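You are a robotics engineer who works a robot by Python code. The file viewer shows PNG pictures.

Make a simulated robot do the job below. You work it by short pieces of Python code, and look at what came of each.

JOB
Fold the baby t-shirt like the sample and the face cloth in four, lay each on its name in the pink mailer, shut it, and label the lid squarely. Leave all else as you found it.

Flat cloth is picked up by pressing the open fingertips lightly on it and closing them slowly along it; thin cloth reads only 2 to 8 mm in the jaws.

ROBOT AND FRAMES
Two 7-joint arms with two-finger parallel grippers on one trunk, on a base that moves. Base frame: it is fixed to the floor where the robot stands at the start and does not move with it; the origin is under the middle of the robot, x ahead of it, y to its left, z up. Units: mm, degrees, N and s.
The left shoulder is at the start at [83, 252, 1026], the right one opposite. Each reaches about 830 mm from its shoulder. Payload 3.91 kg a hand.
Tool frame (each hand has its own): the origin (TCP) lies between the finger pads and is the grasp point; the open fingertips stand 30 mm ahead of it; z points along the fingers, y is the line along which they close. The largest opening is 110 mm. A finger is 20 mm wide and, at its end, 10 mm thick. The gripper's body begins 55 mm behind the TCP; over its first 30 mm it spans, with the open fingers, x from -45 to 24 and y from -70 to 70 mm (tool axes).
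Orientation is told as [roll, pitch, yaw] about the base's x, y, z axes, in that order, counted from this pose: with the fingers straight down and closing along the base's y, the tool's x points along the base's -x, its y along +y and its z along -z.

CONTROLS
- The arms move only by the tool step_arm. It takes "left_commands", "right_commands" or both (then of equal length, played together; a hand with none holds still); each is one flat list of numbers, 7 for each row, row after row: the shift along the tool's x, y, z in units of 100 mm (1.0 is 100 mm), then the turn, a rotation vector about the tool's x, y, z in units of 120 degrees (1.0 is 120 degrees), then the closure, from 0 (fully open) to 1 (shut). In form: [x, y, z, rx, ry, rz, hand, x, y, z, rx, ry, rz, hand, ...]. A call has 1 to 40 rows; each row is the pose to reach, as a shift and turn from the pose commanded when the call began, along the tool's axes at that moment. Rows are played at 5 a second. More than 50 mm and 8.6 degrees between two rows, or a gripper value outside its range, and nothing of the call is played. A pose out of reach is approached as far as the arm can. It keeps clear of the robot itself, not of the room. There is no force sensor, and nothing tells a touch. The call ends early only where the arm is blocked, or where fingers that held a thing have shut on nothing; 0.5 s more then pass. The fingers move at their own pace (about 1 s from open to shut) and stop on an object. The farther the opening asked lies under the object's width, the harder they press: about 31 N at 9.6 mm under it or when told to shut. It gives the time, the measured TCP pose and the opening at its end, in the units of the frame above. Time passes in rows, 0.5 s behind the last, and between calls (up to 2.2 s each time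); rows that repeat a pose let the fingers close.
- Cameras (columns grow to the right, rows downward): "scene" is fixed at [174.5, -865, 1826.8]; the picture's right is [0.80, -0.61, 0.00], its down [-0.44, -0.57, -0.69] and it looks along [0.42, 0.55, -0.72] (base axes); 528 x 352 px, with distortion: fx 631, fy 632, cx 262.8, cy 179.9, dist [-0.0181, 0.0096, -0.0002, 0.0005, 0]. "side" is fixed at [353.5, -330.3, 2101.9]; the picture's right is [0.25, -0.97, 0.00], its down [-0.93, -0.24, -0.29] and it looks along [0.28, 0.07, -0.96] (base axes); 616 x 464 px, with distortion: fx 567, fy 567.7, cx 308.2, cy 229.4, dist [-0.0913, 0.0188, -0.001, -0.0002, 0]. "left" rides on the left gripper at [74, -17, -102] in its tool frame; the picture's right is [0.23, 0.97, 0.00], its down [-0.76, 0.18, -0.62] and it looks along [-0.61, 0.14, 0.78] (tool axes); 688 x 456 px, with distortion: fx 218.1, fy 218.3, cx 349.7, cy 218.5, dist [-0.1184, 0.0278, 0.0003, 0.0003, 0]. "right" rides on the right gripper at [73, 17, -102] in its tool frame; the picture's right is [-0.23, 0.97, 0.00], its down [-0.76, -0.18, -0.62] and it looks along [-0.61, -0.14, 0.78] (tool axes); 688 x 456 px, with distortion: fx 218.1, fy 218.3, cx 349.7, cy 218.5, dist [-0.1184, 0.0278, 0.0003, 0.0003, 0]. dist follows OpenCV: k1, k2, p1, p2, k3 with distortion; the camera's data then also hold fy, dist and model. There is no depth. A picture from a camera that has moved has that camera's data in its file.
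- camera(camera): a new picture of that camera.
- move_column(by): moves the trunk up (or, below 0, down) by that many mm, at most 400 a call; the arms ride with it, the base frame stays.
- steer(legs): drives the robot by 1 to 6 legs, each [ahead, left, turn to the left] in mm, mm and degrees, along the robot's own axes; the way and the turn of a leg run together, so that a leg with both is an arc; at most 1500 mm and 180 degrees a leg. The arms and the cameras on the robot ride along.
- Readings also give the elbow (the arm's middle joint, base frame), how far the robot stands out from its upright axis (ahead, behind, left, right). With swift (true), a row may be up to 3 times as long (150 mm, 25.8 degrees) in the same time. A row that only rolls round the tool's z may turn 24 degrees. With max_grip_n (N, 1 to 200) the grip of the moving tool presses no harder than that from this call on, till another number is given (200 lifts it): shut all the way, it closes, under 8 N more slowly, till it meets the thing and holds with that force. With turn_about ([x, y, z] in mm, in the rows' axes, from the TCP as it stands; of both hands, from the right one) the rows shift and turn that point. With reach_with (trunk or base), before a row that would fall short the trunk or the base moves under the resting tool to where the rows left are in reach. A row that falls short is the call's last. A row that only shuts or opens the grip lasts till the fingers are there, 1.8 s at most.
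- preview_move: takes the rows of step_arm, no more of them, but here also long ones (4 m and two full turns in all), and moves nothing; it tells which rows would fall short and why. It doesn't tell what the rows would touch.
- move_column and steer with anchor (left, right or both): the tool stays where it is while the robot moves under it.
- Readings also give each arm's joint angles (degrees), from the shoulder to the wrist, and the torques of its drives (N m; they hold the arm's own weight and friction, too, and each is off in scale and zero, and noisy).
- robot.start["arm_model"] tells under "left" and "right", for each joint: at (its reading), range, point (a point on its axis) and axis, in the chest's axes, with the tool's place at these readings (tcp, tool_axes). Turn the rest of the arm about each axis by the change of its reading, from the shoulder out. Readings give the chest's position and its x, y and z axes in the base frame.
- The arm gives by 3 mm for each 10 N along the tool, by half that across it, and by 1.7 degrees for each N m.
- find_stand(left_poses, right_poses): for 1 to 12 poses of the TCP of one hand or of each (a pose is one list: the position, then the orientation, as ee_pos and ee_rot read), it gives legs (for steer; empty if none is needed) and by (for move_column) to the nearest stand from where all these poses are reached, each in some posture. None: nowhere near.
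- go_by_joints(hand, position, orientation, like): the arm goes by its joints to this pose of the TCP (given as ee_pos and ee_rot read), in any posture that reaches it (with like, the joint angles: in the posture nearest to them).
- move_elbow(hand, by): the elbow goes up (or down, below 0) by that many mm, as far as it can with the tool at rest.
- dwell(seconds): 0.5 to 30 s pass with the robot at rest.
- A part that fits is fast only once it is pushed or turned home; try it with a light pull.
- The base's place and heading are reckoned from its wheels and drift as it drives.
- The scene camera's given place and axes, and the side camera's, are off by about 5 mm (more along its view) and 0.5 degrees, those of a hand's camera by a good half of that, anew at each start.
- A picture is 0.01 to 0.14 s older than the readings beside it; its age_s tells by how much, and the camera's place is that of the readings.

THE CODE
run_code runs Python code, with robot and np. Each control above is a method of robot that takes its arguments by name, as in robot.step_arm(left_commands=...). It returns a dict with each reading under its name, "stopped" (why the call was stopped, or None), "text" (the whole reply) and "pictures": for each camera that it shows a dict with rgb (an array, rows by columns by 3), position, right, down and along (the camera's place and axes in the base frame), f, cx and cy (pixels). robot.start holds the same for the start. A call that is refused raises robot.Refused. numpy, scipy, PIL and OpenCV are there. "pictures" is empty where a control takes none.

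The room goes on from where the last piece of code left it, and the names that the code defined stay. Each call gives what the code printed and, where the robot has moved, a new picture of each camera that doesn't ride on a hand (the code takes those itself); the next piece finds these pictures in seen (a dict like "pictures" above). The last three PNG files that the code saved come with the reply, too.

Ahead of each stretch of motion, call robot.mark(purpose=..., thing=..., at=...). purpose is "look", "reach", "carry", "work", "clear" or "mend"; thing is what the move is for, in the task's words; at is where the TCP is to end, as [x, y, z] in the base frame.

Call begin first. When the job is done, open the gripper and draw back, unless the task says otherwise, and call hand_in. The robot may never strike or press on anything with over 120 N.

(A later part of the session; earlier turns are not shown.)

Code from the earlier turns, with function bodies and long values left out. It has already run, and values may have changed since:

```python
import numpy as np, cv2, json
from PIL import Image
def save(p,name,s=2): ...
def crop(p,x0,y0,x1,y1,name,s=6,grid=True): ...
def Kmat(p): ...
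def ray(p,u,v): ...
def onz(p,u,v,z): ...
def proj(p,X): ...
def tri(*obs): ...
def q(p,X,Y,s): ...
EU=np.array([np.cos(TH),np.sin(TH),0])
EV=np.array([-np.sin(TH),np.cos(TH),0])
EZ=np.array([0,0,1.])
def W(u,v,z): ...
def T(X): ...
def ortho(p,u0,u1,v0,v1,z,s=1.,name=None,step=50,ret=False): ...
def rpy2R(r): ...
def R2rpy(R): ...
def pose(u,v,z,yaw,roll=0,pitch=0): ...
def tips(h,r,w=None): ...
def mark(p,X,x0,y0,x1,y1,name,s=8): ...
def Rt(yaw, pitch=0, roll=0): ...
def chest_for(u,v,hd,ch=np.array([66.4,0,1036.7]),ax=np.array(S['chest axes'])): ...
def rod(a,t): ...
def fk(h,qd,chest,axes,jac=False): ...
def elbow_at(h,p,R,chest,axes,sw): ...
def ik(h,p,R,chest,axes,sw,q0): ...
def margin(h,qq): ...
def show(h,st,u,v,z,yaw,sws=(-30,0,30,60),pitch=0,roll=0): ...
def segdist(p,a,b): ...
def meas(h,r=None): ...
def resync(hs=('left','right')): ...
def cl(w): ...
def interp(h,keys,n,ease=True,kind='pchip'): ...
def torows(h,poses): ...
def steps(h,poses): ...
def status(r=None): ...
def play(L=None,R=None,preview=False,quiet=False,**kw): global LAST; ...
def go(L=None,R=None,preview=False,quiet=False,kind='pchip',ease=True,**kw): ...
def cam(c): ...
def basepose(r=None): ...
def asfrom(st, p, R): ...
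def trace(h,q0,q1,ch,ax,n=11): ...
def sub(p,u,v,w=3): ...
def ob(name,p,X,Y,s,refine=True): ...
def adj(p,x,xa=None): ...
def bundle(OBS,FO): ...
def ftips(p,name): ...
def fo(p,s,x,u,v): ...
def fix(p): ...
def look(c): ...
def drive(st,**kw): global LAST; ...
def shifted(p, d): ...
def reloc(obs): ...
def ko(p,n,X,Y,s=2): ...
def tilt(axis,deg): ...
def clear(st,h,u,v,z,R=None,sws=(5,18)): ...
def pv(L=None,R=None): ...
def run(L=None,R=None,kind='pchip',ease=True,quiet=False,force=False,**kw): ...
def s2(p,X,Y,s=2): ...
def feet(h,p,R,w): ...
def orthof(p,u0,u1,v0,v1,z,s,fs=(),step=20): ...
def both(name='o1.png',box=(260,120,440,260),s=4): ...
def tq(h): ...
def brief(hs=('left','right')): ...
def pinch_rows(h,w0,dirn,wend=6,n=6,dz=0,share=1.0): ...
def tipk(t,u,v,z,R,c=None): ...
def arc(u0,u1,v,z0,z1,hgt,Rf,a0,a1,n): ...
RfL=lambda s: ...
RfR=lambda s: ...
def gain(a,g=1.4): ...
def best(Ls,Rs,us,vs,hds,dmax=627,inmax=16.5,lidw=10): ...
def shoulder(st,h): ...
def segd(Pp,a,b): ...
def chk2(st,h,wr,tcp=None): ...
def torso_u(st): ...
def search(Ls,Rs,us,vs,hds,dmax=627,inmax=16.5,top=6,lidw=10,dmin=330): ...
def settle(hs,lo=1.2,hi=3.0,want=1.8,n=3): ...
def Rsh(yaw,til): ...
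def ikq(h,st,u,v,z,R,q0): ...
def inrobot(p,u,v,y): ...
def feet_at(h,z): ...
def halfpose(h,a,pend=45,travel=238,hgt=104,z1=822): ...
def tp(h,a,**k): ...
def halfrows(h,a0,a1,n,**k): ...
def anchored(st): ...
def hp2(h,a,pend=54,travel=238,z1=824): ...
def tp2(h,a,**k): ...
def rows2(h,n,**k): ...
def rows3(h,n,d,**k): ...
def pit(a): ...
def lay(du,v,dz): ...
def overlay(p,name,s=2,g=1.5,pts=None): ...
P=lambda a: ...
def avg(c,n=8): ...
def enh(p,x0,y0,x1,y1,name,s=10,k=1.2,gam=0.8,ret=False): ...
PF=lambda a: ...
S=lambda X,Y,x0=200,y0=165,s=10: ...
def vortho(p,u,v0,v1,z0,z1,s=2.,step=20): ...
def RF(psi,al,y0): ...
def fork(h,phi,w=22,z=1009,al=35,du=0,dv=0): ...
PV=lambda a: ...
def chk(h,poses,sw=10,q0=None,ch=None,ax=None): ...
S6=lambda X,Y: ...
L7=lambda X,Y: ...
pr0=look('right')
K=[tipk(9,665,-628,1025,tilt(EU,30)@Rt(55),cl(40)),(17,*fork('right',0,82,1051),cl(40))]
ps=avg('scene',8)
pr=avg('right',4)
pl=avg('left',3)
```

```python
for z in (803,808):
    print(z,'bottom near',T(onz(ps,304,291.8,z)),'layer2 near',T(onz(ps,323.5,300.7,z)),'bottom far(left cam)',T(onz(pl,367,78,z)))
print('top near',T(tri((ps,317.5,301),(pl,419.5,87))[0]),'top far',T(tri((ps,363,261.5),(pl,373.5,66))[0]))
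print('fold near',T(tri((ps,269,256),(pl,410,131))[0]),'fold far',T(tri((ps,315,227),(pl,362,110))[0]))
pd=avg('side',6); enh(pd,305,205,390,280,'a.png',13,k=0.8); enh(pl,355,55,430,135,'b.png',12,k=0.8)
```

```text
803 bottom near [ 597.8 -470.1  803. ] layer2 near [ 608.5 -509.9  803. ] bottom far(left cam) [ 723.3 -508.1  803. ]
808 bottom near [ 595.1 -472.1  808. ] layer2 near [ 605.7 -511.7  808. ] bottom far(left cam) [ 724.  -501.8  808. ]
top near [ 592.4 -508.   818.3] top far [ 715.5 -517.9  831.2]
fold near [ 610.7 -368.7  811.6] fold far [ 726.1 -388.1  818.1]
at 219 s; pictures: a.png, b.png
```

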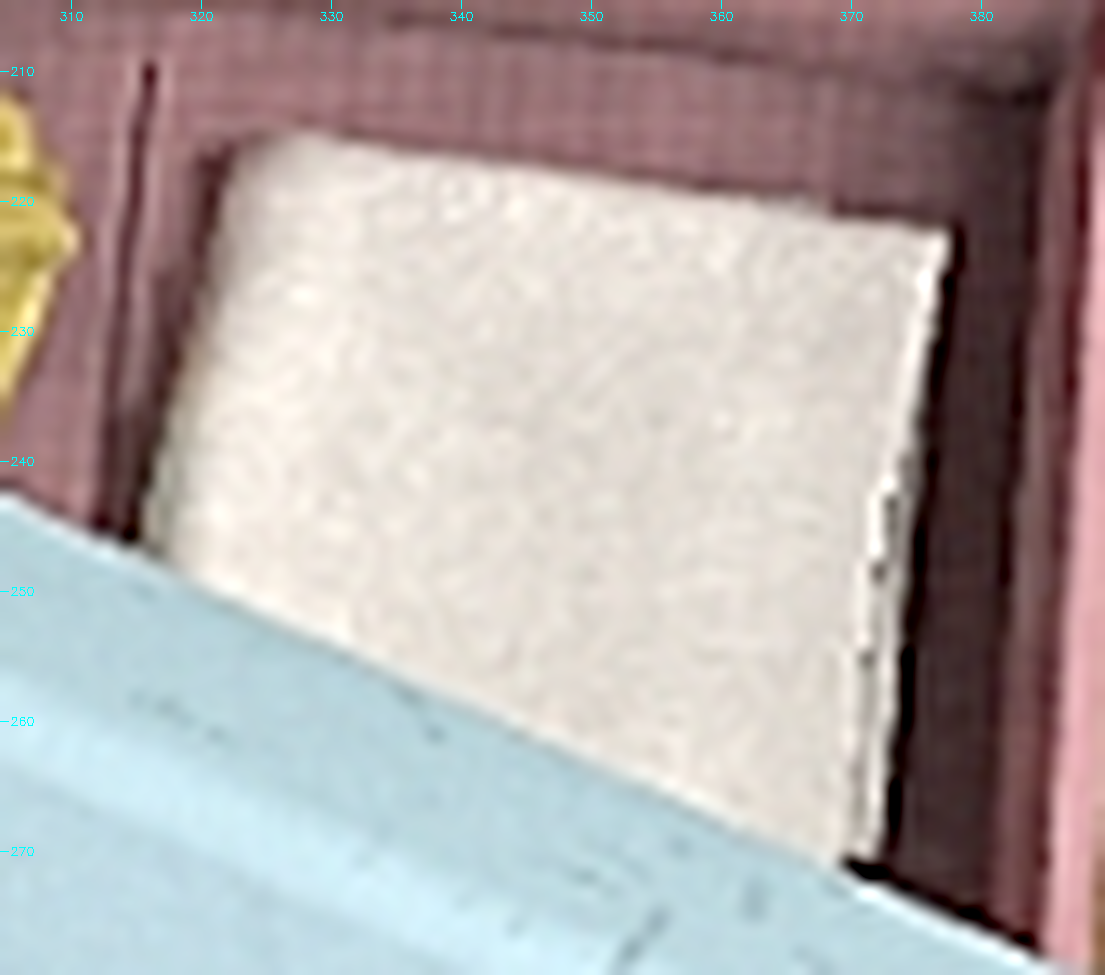

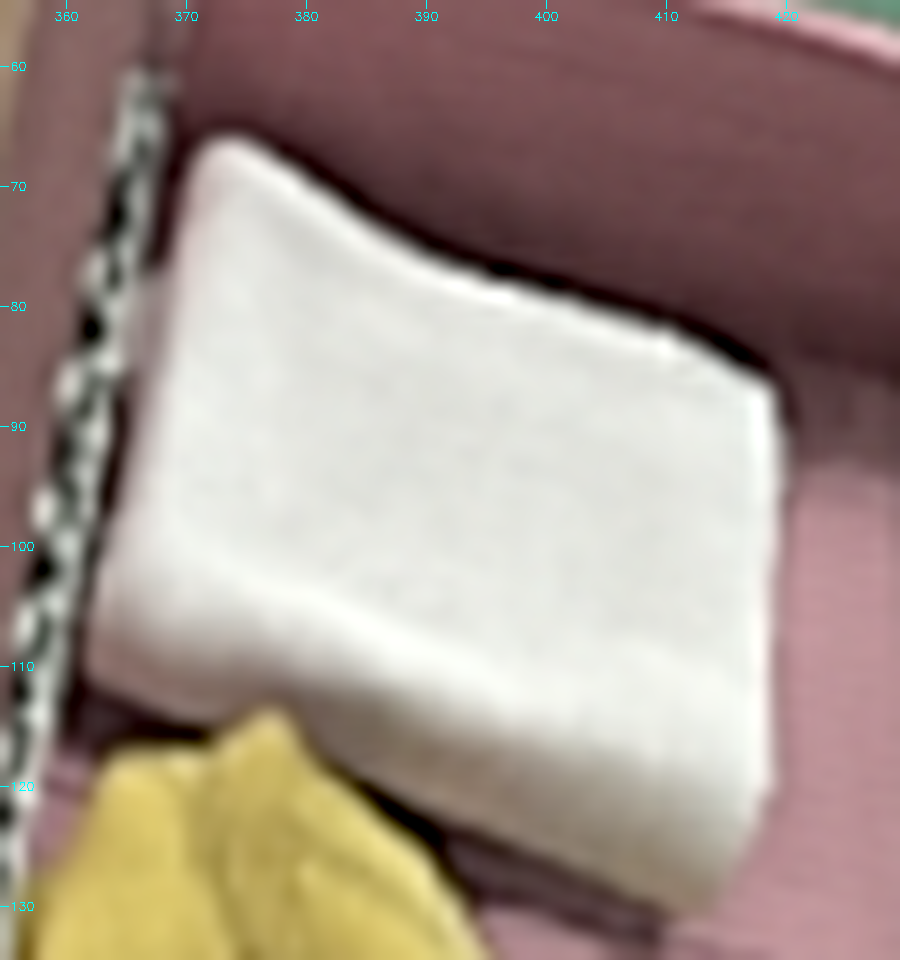

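```python
robot.mark(purpose='mend',thing='even the face cloth fold',at=[float(x) for x in W(645,-498,835)])
K=[tipk(6,665,-610,1010,tilt(EU,32)@Rt(90),cl(44)),tipk(12,645,-512,895,tilt(EU,3)@Rt(90)),tipk(15,645,-499,838,Rt(90)),tipk(18,645,-498,808,Rt(90))]
run(R=K,quiet=True); brief(('right',))
pr=look('right'); ps=avg('scene',2)
Image.fromarray(cv2.resize(gain(pr['rgb'],1.3),None,fx=2,fy=2,interpolation=cv2.INTER_CUBIC)).save('a.png'); enh(ps,250,190,400,335,'b.png',6,k=0.6)
```

```text
r cmd 838.0 dev [ 0.2 -0.4  2.5] tq [19.8  0.5  4.9  0.4 -0.1  0.1] w 43.7
at 223 s; pictures: scene, side, a.png, b.png
```

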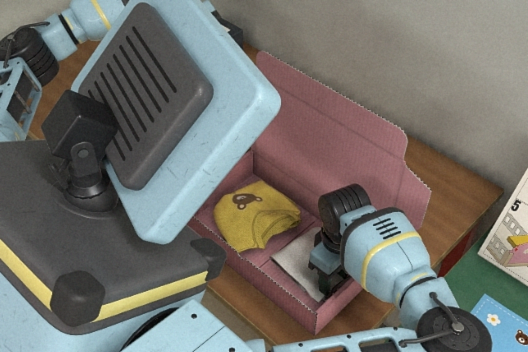

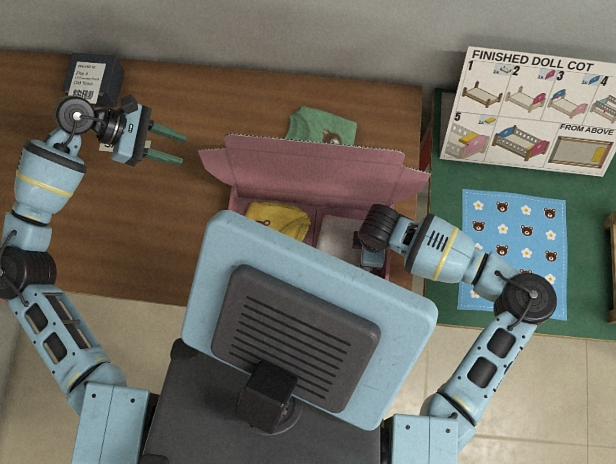

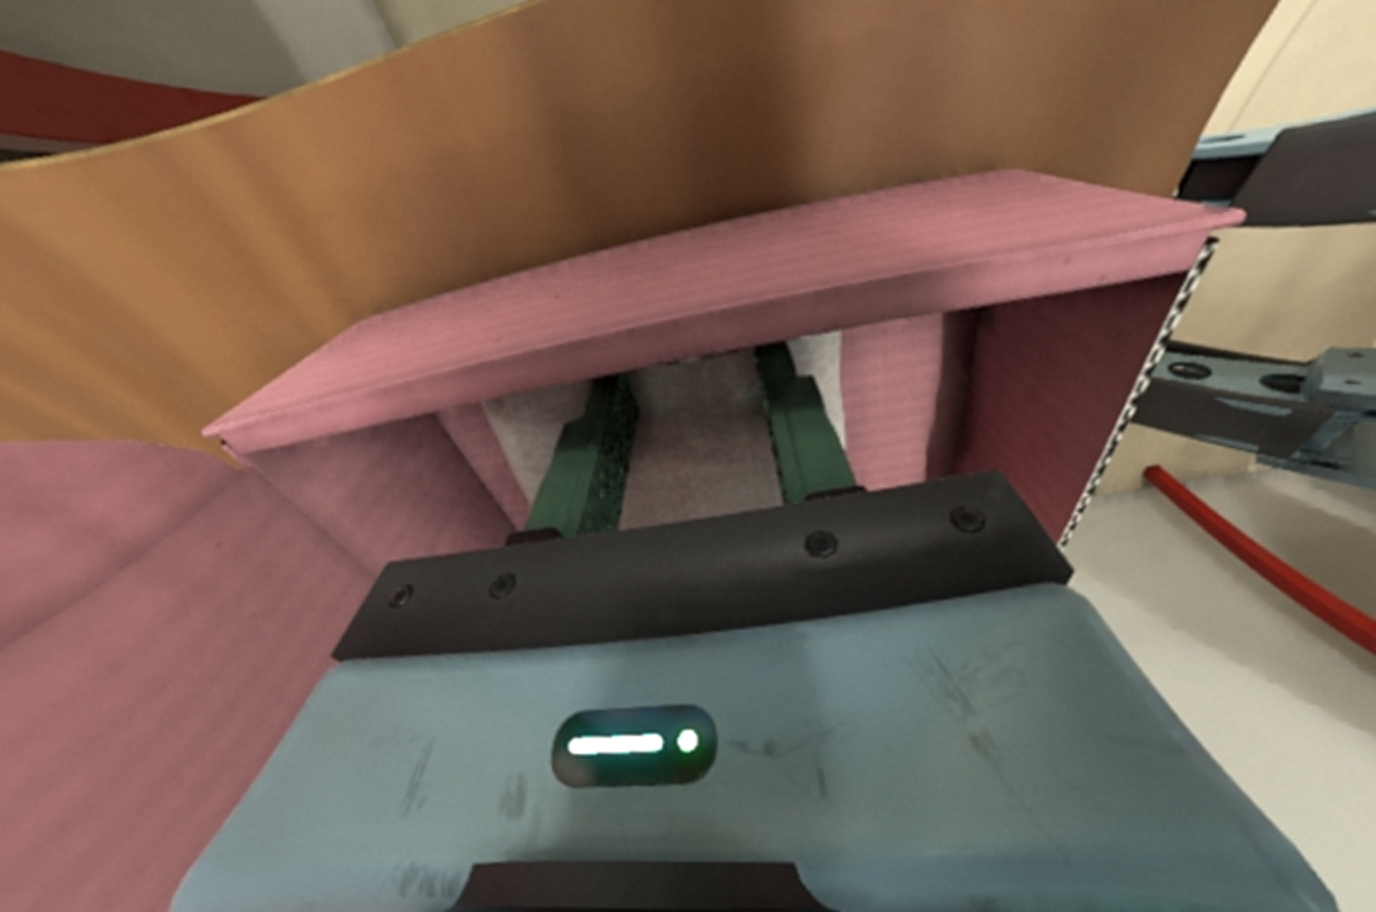

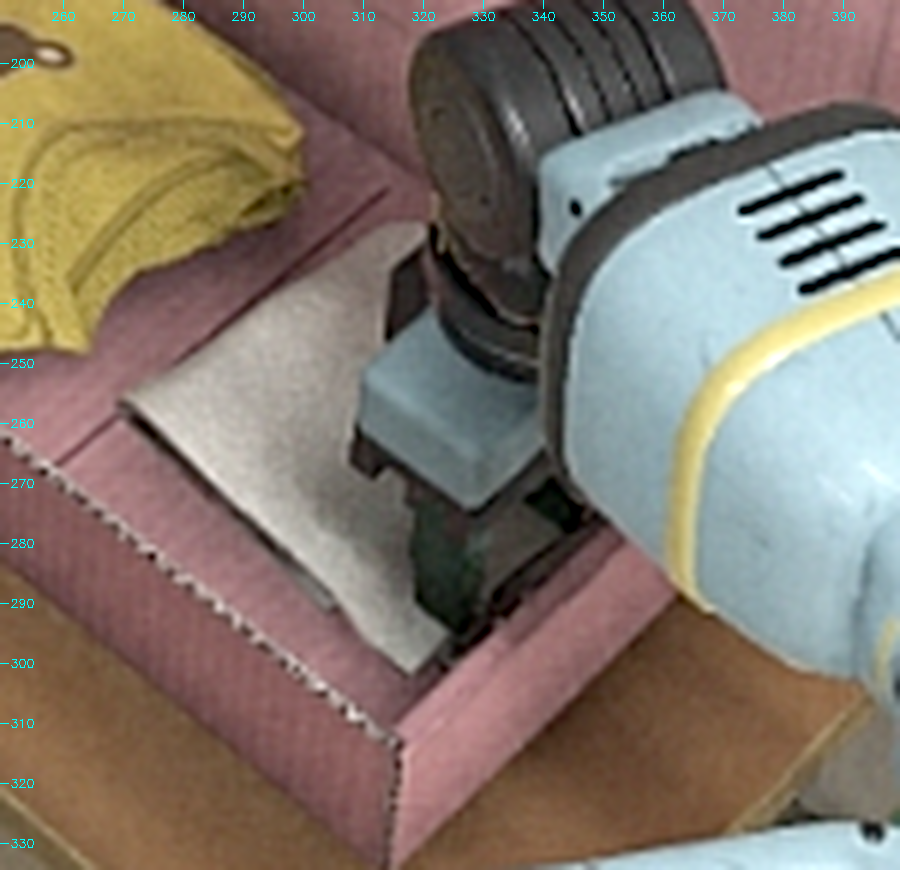

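```python
play(R=pinch_rows('right',44,[0,0,0],n=6),quiet=True); brief(('right',))
run(R=[tipk(5,645,-492,845,Rt(90),1.0)],quiet=True); brief(('right',))
pr=look('right'); ps=avg('scene',4); pl=avg('left',2)
Image.fromarray(cv2.resize(gain(pr['rgb'],1.3),None,fx=2,fy=2,interpolation=cv2.INTER_CUBIC)).save('a.png'); enh(ps,250,205,380,325,'b.png',8,k=0.6); enh(pl,350,35,440,140,'c.png',9,k=0.6)
```

```text
r cmd 838.0 dev [ 1.  -0.1  2.2] tq [20.4  0.7  4.6  0.6  0.1 -0.3] w 11.1
r cmd 875.0 dev [ 0.4 -0.6  0.1] tq [24.3  0.7  7.5  0.5  0.1 -0.1] w 10.5
at 227 s; pictures: scene, side, a.png, b.png, c.png
```

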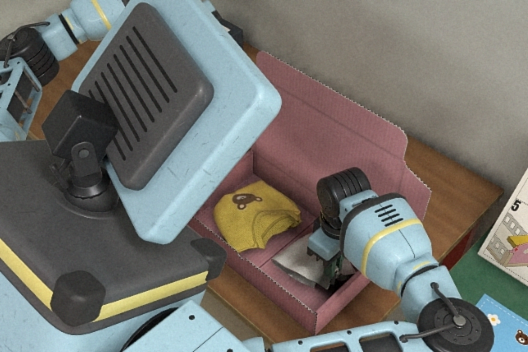

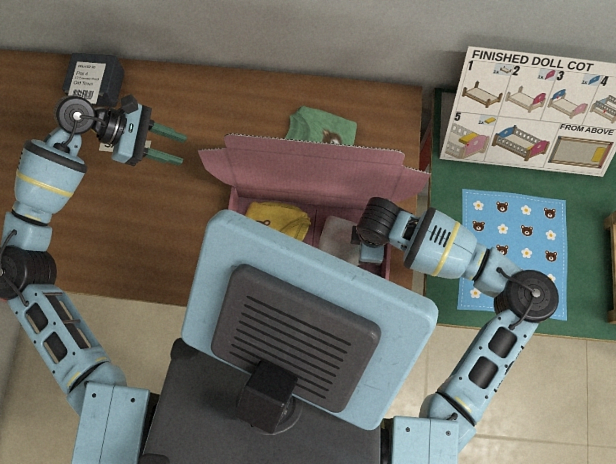

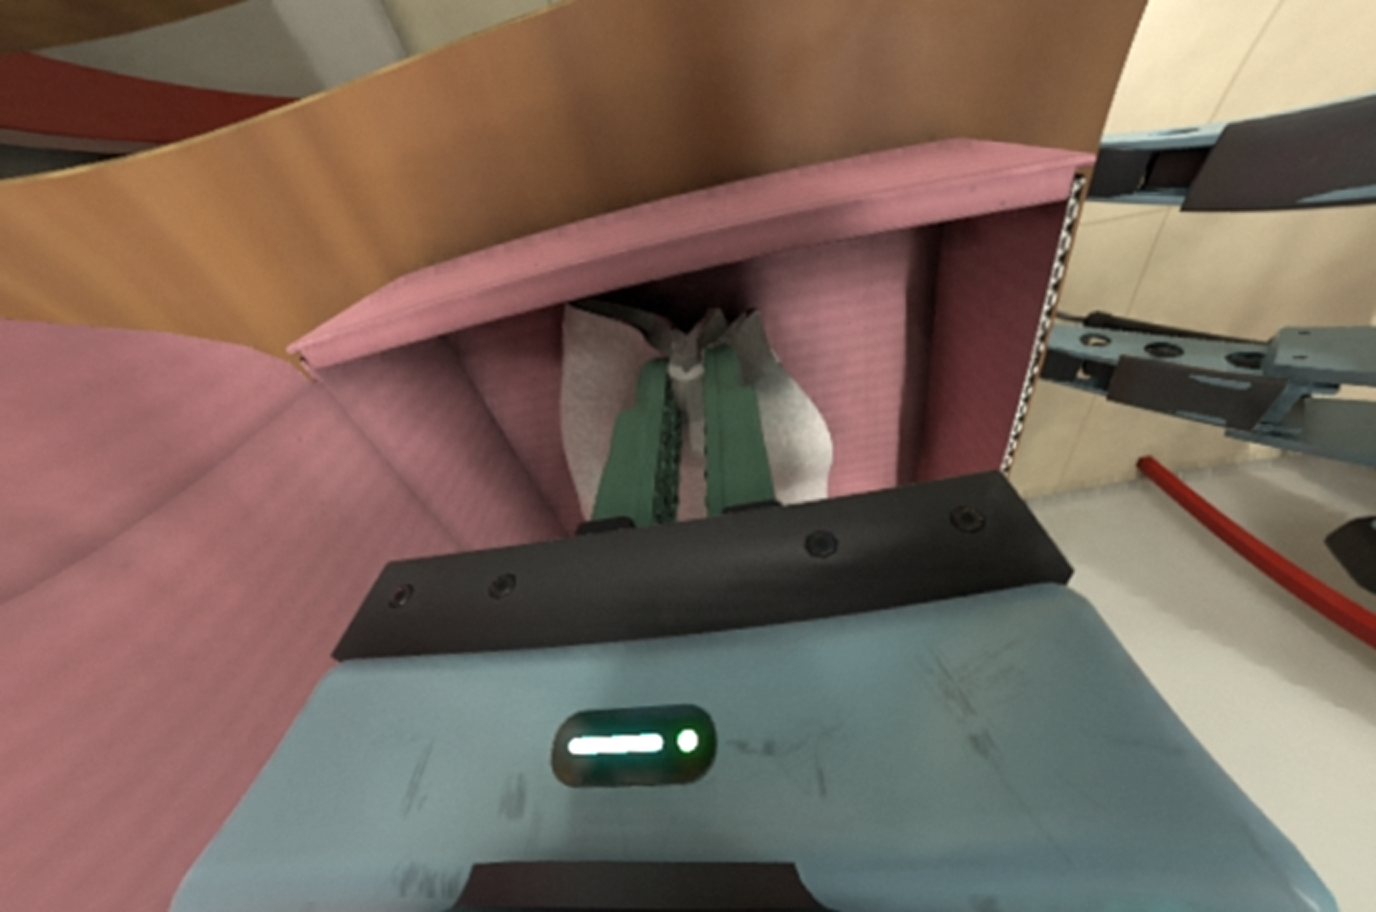

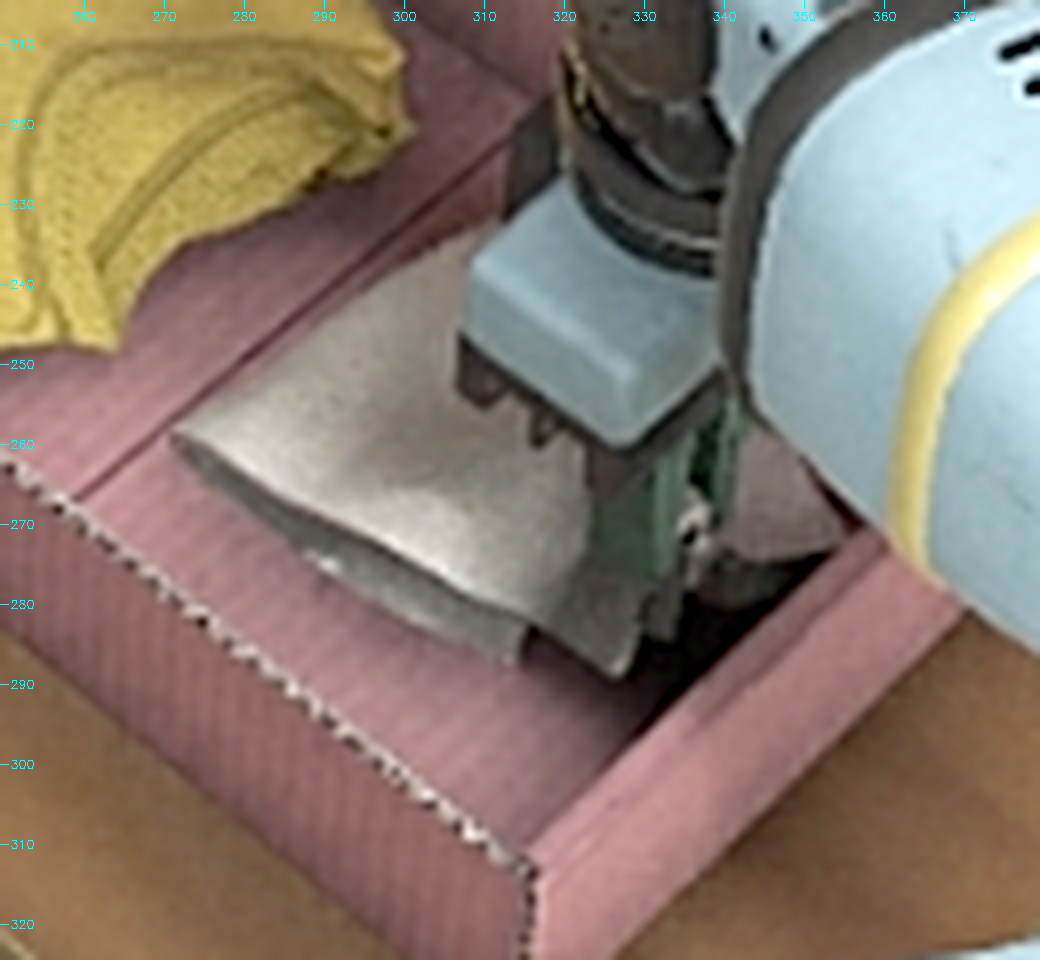

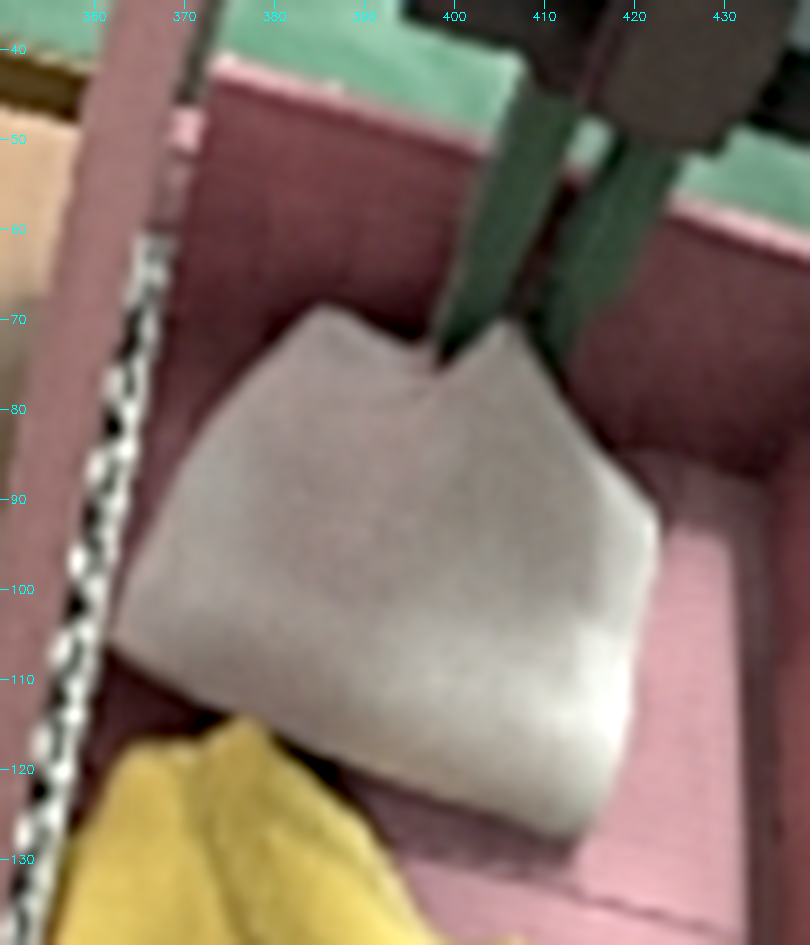

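```python
pr=avg('right',5); ps=avg('scene',8); pd=avg('side',6)
enh(pr,270,125,425,255,'a.png',8,k=0.6,gam=0.55); enh(ps,265,245,365,305,'b.png',13,k=0.6,gam=0.6); enh(pd,305,205,390,280,'c.png',12,k=0.6)
print(T(tri((ps,314,287.8),(pr,389,180))[0]),tri((ps,314,287.8),(pr,389,180))[1])
```

```text
[ 612.4 -479.8  816. ] [3.1, 3.1]
at 227 s; pictures: a.png, b.png, c.png
```

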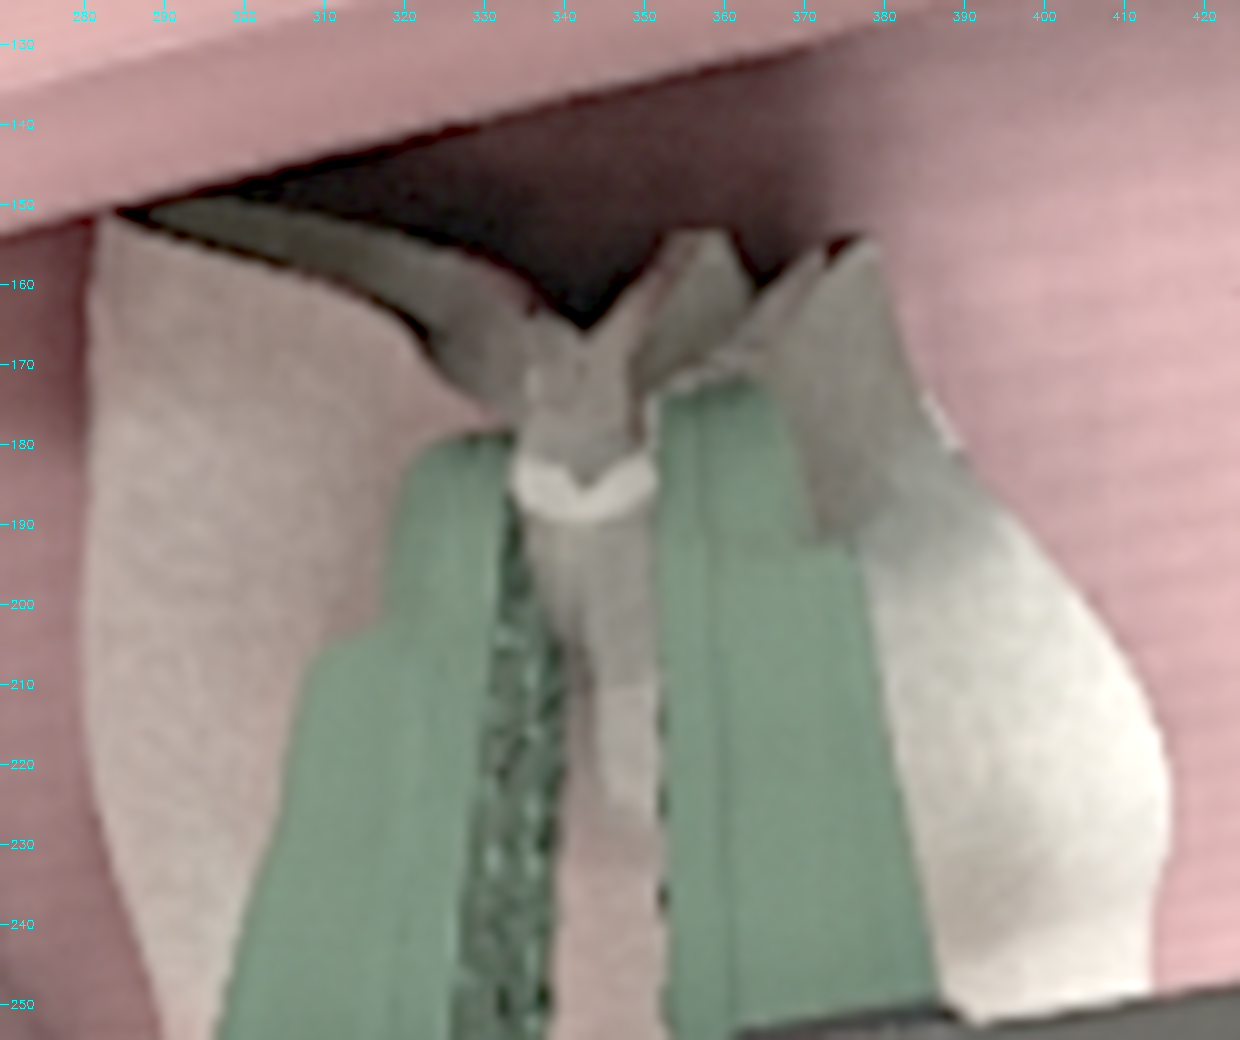

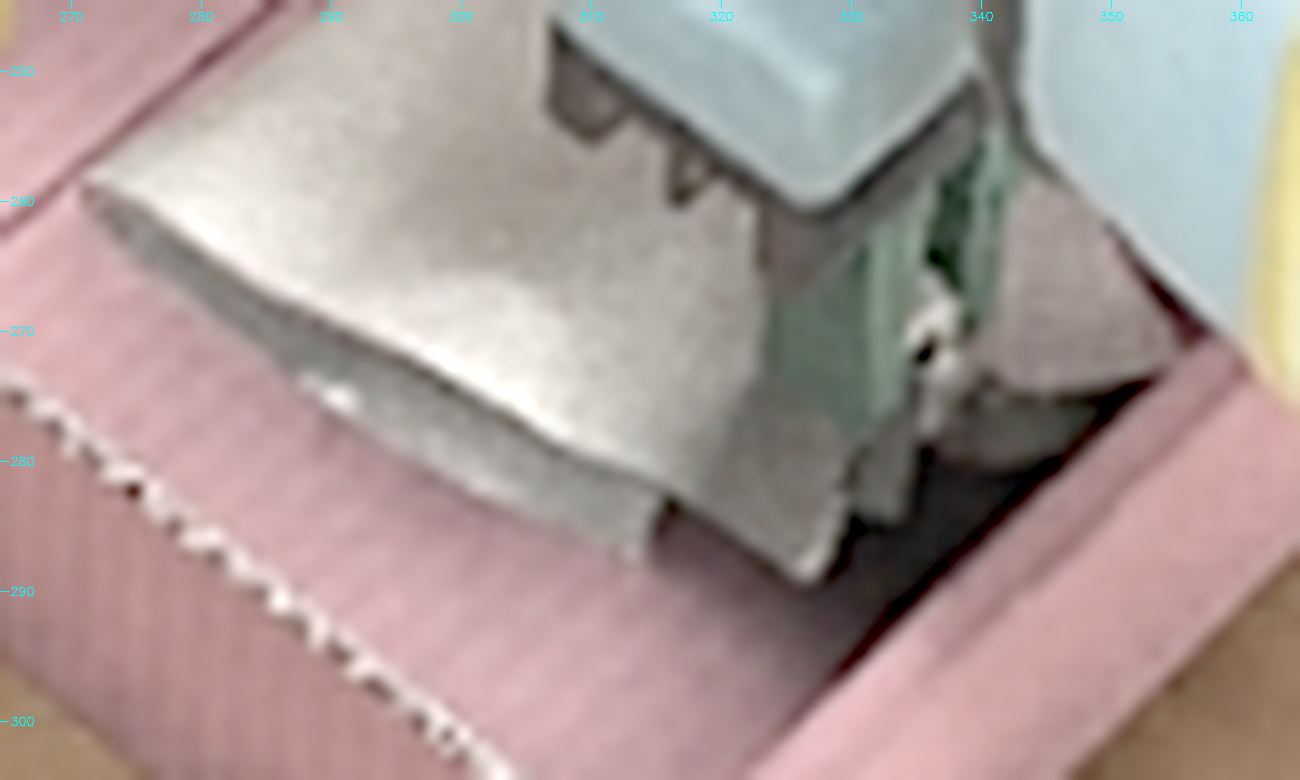

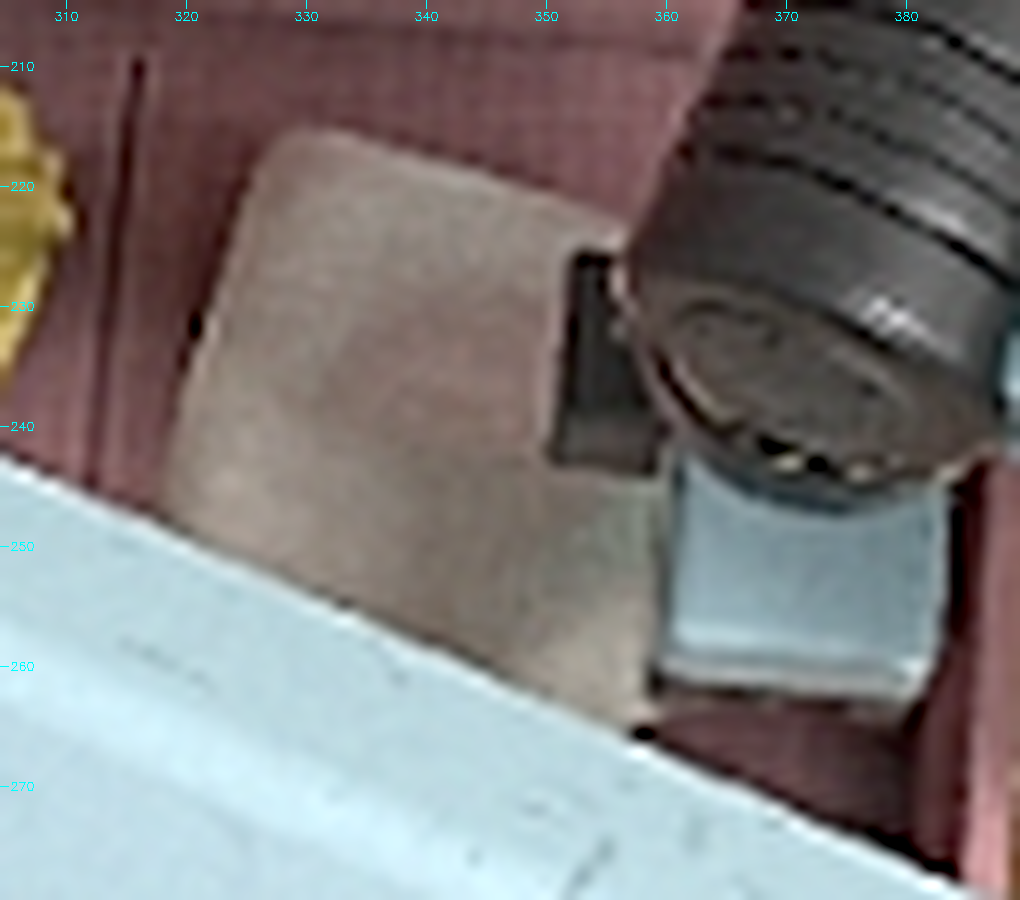

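```python
run(R=[tipk(6,645,-462,882,Rt(90),1.0)],quiet=True); brief(('right',))
pr=avg('right',3); ps=avg('scene',6); pl=avg('left',2)
enh(pr,260,90,435,255,'a.png',6,k=0.6,gam=0.6); enh(ps,255,215,370,315,'b.png',10,k=0.6,gam=0.7); enh(pl,350,35,440,140,'c.png',9,k=0.6)
```

```text
r cmd 912.0 dev [ 0.5 -1.  -0.3] tq [24.8  0.7  7.1  0.2  0.1 -0.1] w 10.5
at 236 s; pictures: scene, side, a.png, b.png, c.png
```

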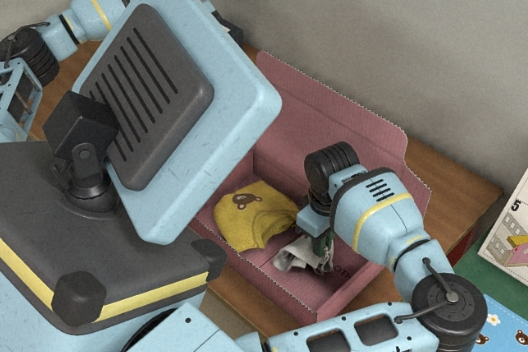

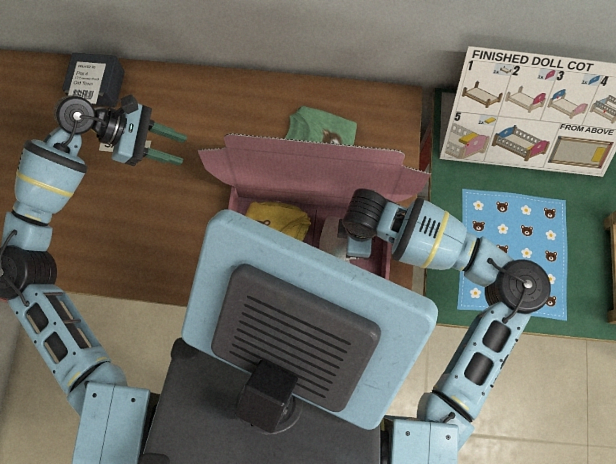

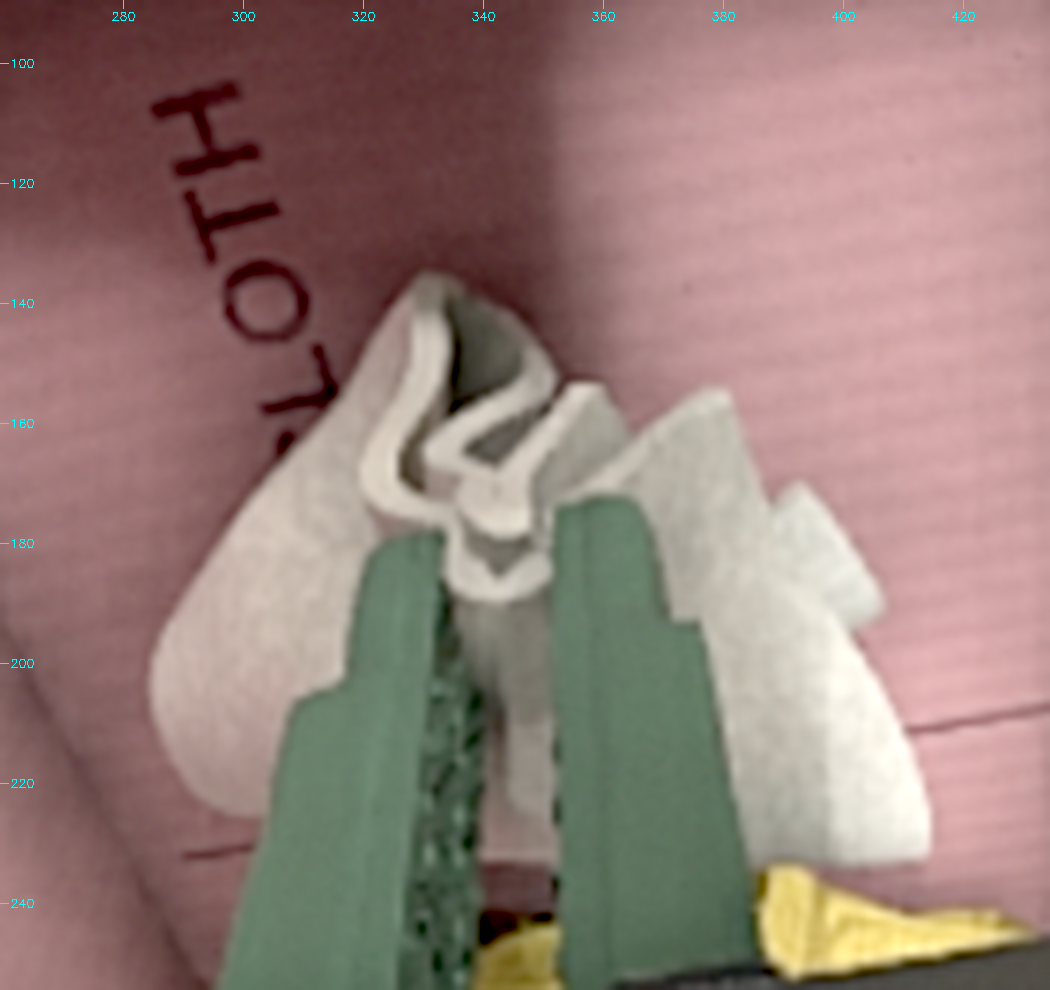

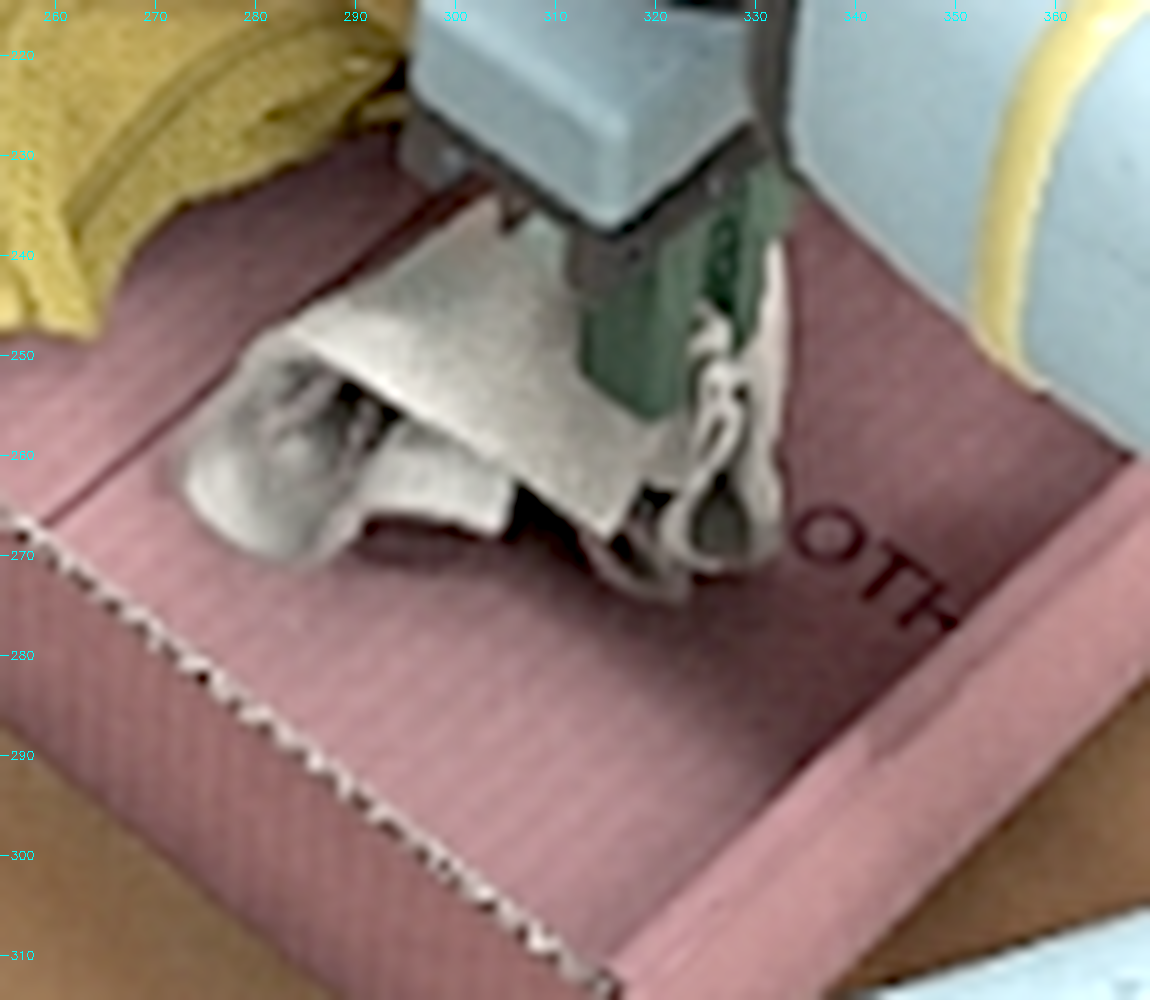

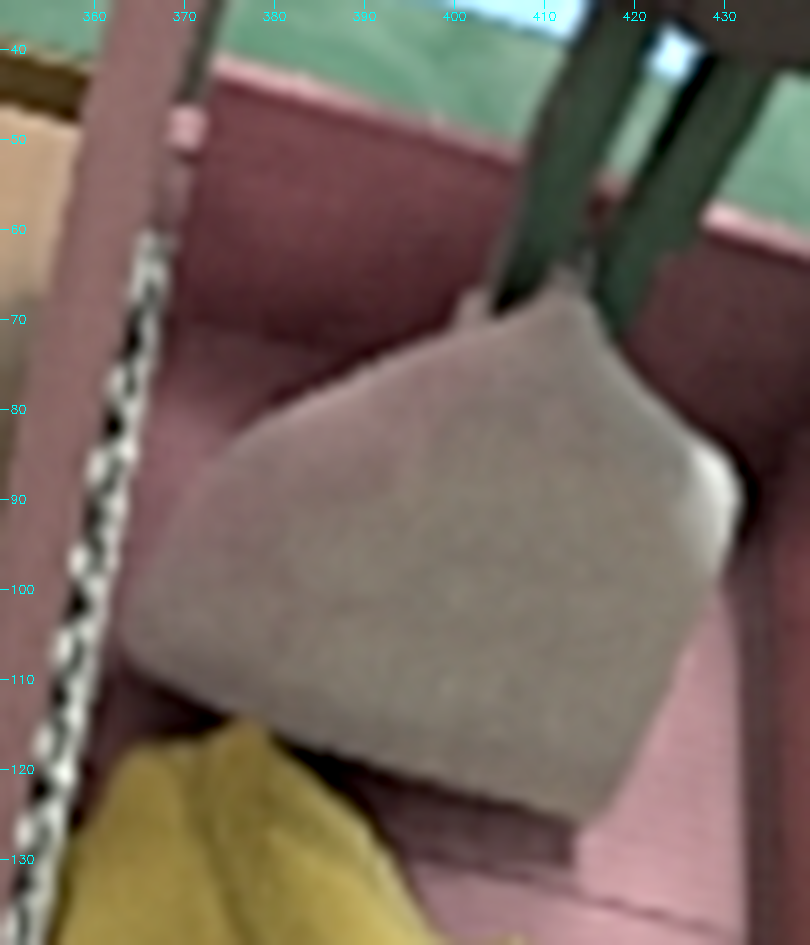

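```python
pd=avg('side',5)
F={'closedloop':[(pr,331,136),(ps,327,272)],'topnear':[(pr,379,155),(ps,315.3,268.3)],'layer2near':[(pr,357,154),(ps,321,264)],'botnear':[(pr,392,170),(ps,304.5,268)],'botnear2':[(pr,407,190),(ps,291,266)],'foldnear':[(pr,414,232),(ps,274,262)],'farbulge':[(pr,285,200),(pl,372,87)],'nearbulge':[(pl,431,88),(ps,283.5,247.5)]}
for n,o in F.items():
    X,e=tri(*o); print(n,T(X),e)
print('low bit',[T(onz(ps,322,274.5,z)) for z in(803,820,840)])
enh(pd,305,200,395,280,'a.png',11,k=0.6); enh(ps,295,232,345,282,'b.png',18,k=0.6,gam=0.55)
```

```text
closedloop [ 654.2 -480.9  819.8] [1.9, 1.9]
topnear [ 618.3 -475.1  864.3] [0.4, 0.4]
layer2near [ 633.5 -477.5  863.5] [1.0, 1.0]
botnear [ 609.7 -456.7  855.8] [0.2, 0.2]
botnear2 [ 598.6 -432.7  850.7] [0.6, 0.6]
foldnear [ 591.3 -393.1  849.8] [10.6, 10.6]
farbulge [ 713.5 -439.9  838. ] [1.3, 1.3]
nearbulge [ 601.2 -415.9  891.6] [4.9, 4.9]
low bit [array([ 652.8, -468.9,  803. ]), array([ 642.7, -475.7,  820. ]), array([ 630.7, -483.8,  840. ])]
at 236 s; pictures: a.png, b.png
```

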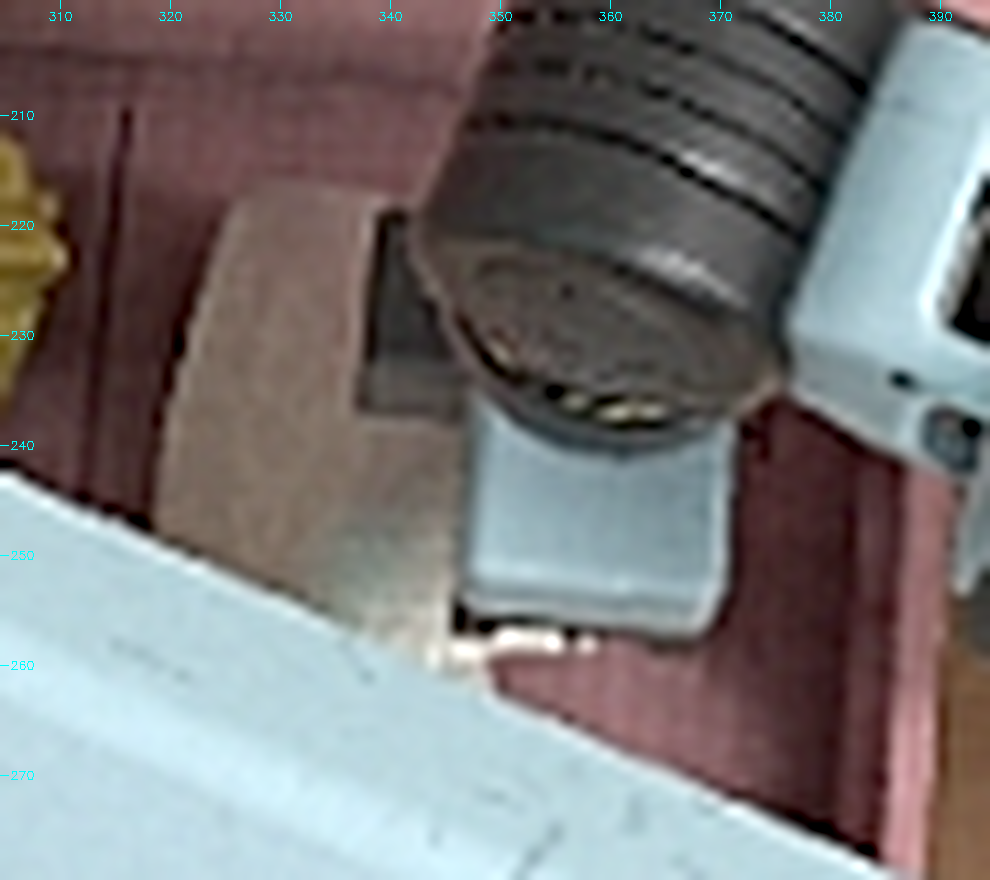

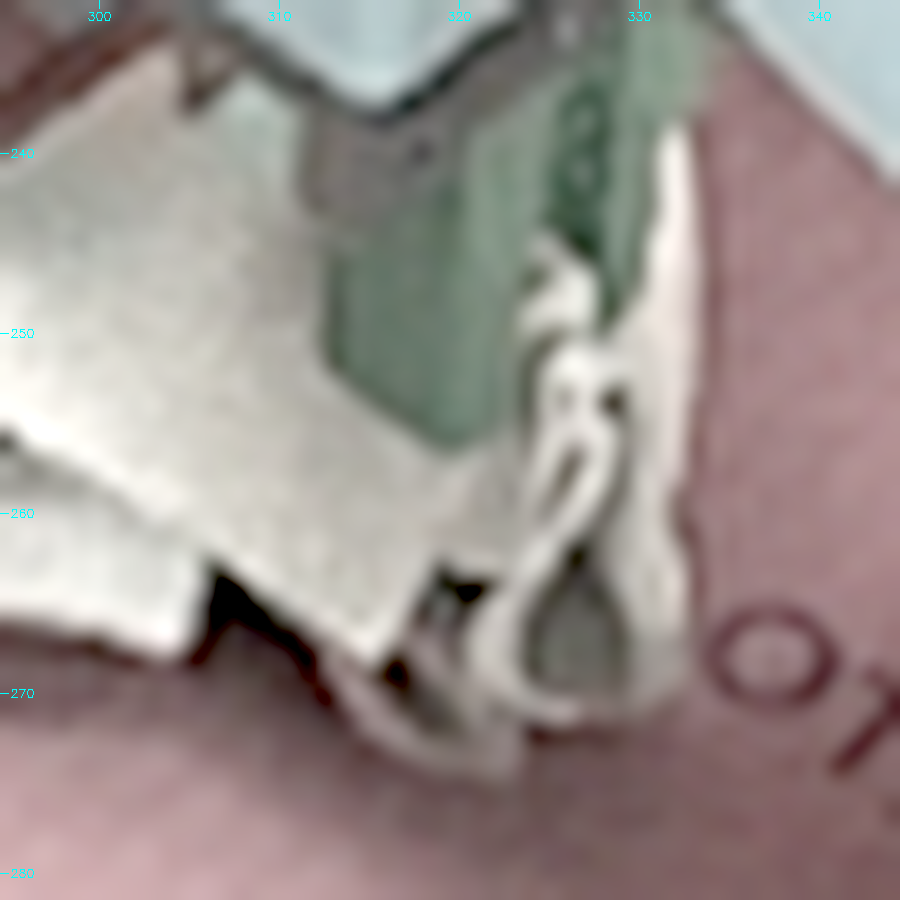

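```python
P9=lambda a: tilt(EV,-a)@Rt(90)
K=[tipk(4,686,-467,882,P9(13),1.0),tipk(7,685,-473,860,P9(13)),tipk(10,660,-483,847,P9(7)),tipk(14,630,-491,837,P9(0))]
run(R=K,quiet=True); brief(('right',))
pr=avg('right',2); ps=avg('scene',5); pl=avg('left',2)
enh(pr,250,100,435,255,'a.png',6,k=0.6,gam=0.6); enh(ps,255,215,380,320,'b.png',9,k=0.6,gam=0.7); enh(pl,350,35,440,140,'c.png',9,k=0.6)
```

```text
r cmd 867.0 dev [ 0.6 -0.7 -0.4] tq [23.2  0.5  6.6  1.   0.  -0. ] w 9.7
at 240 s; pictures: scene, side, a.png, b.png, c.png
```

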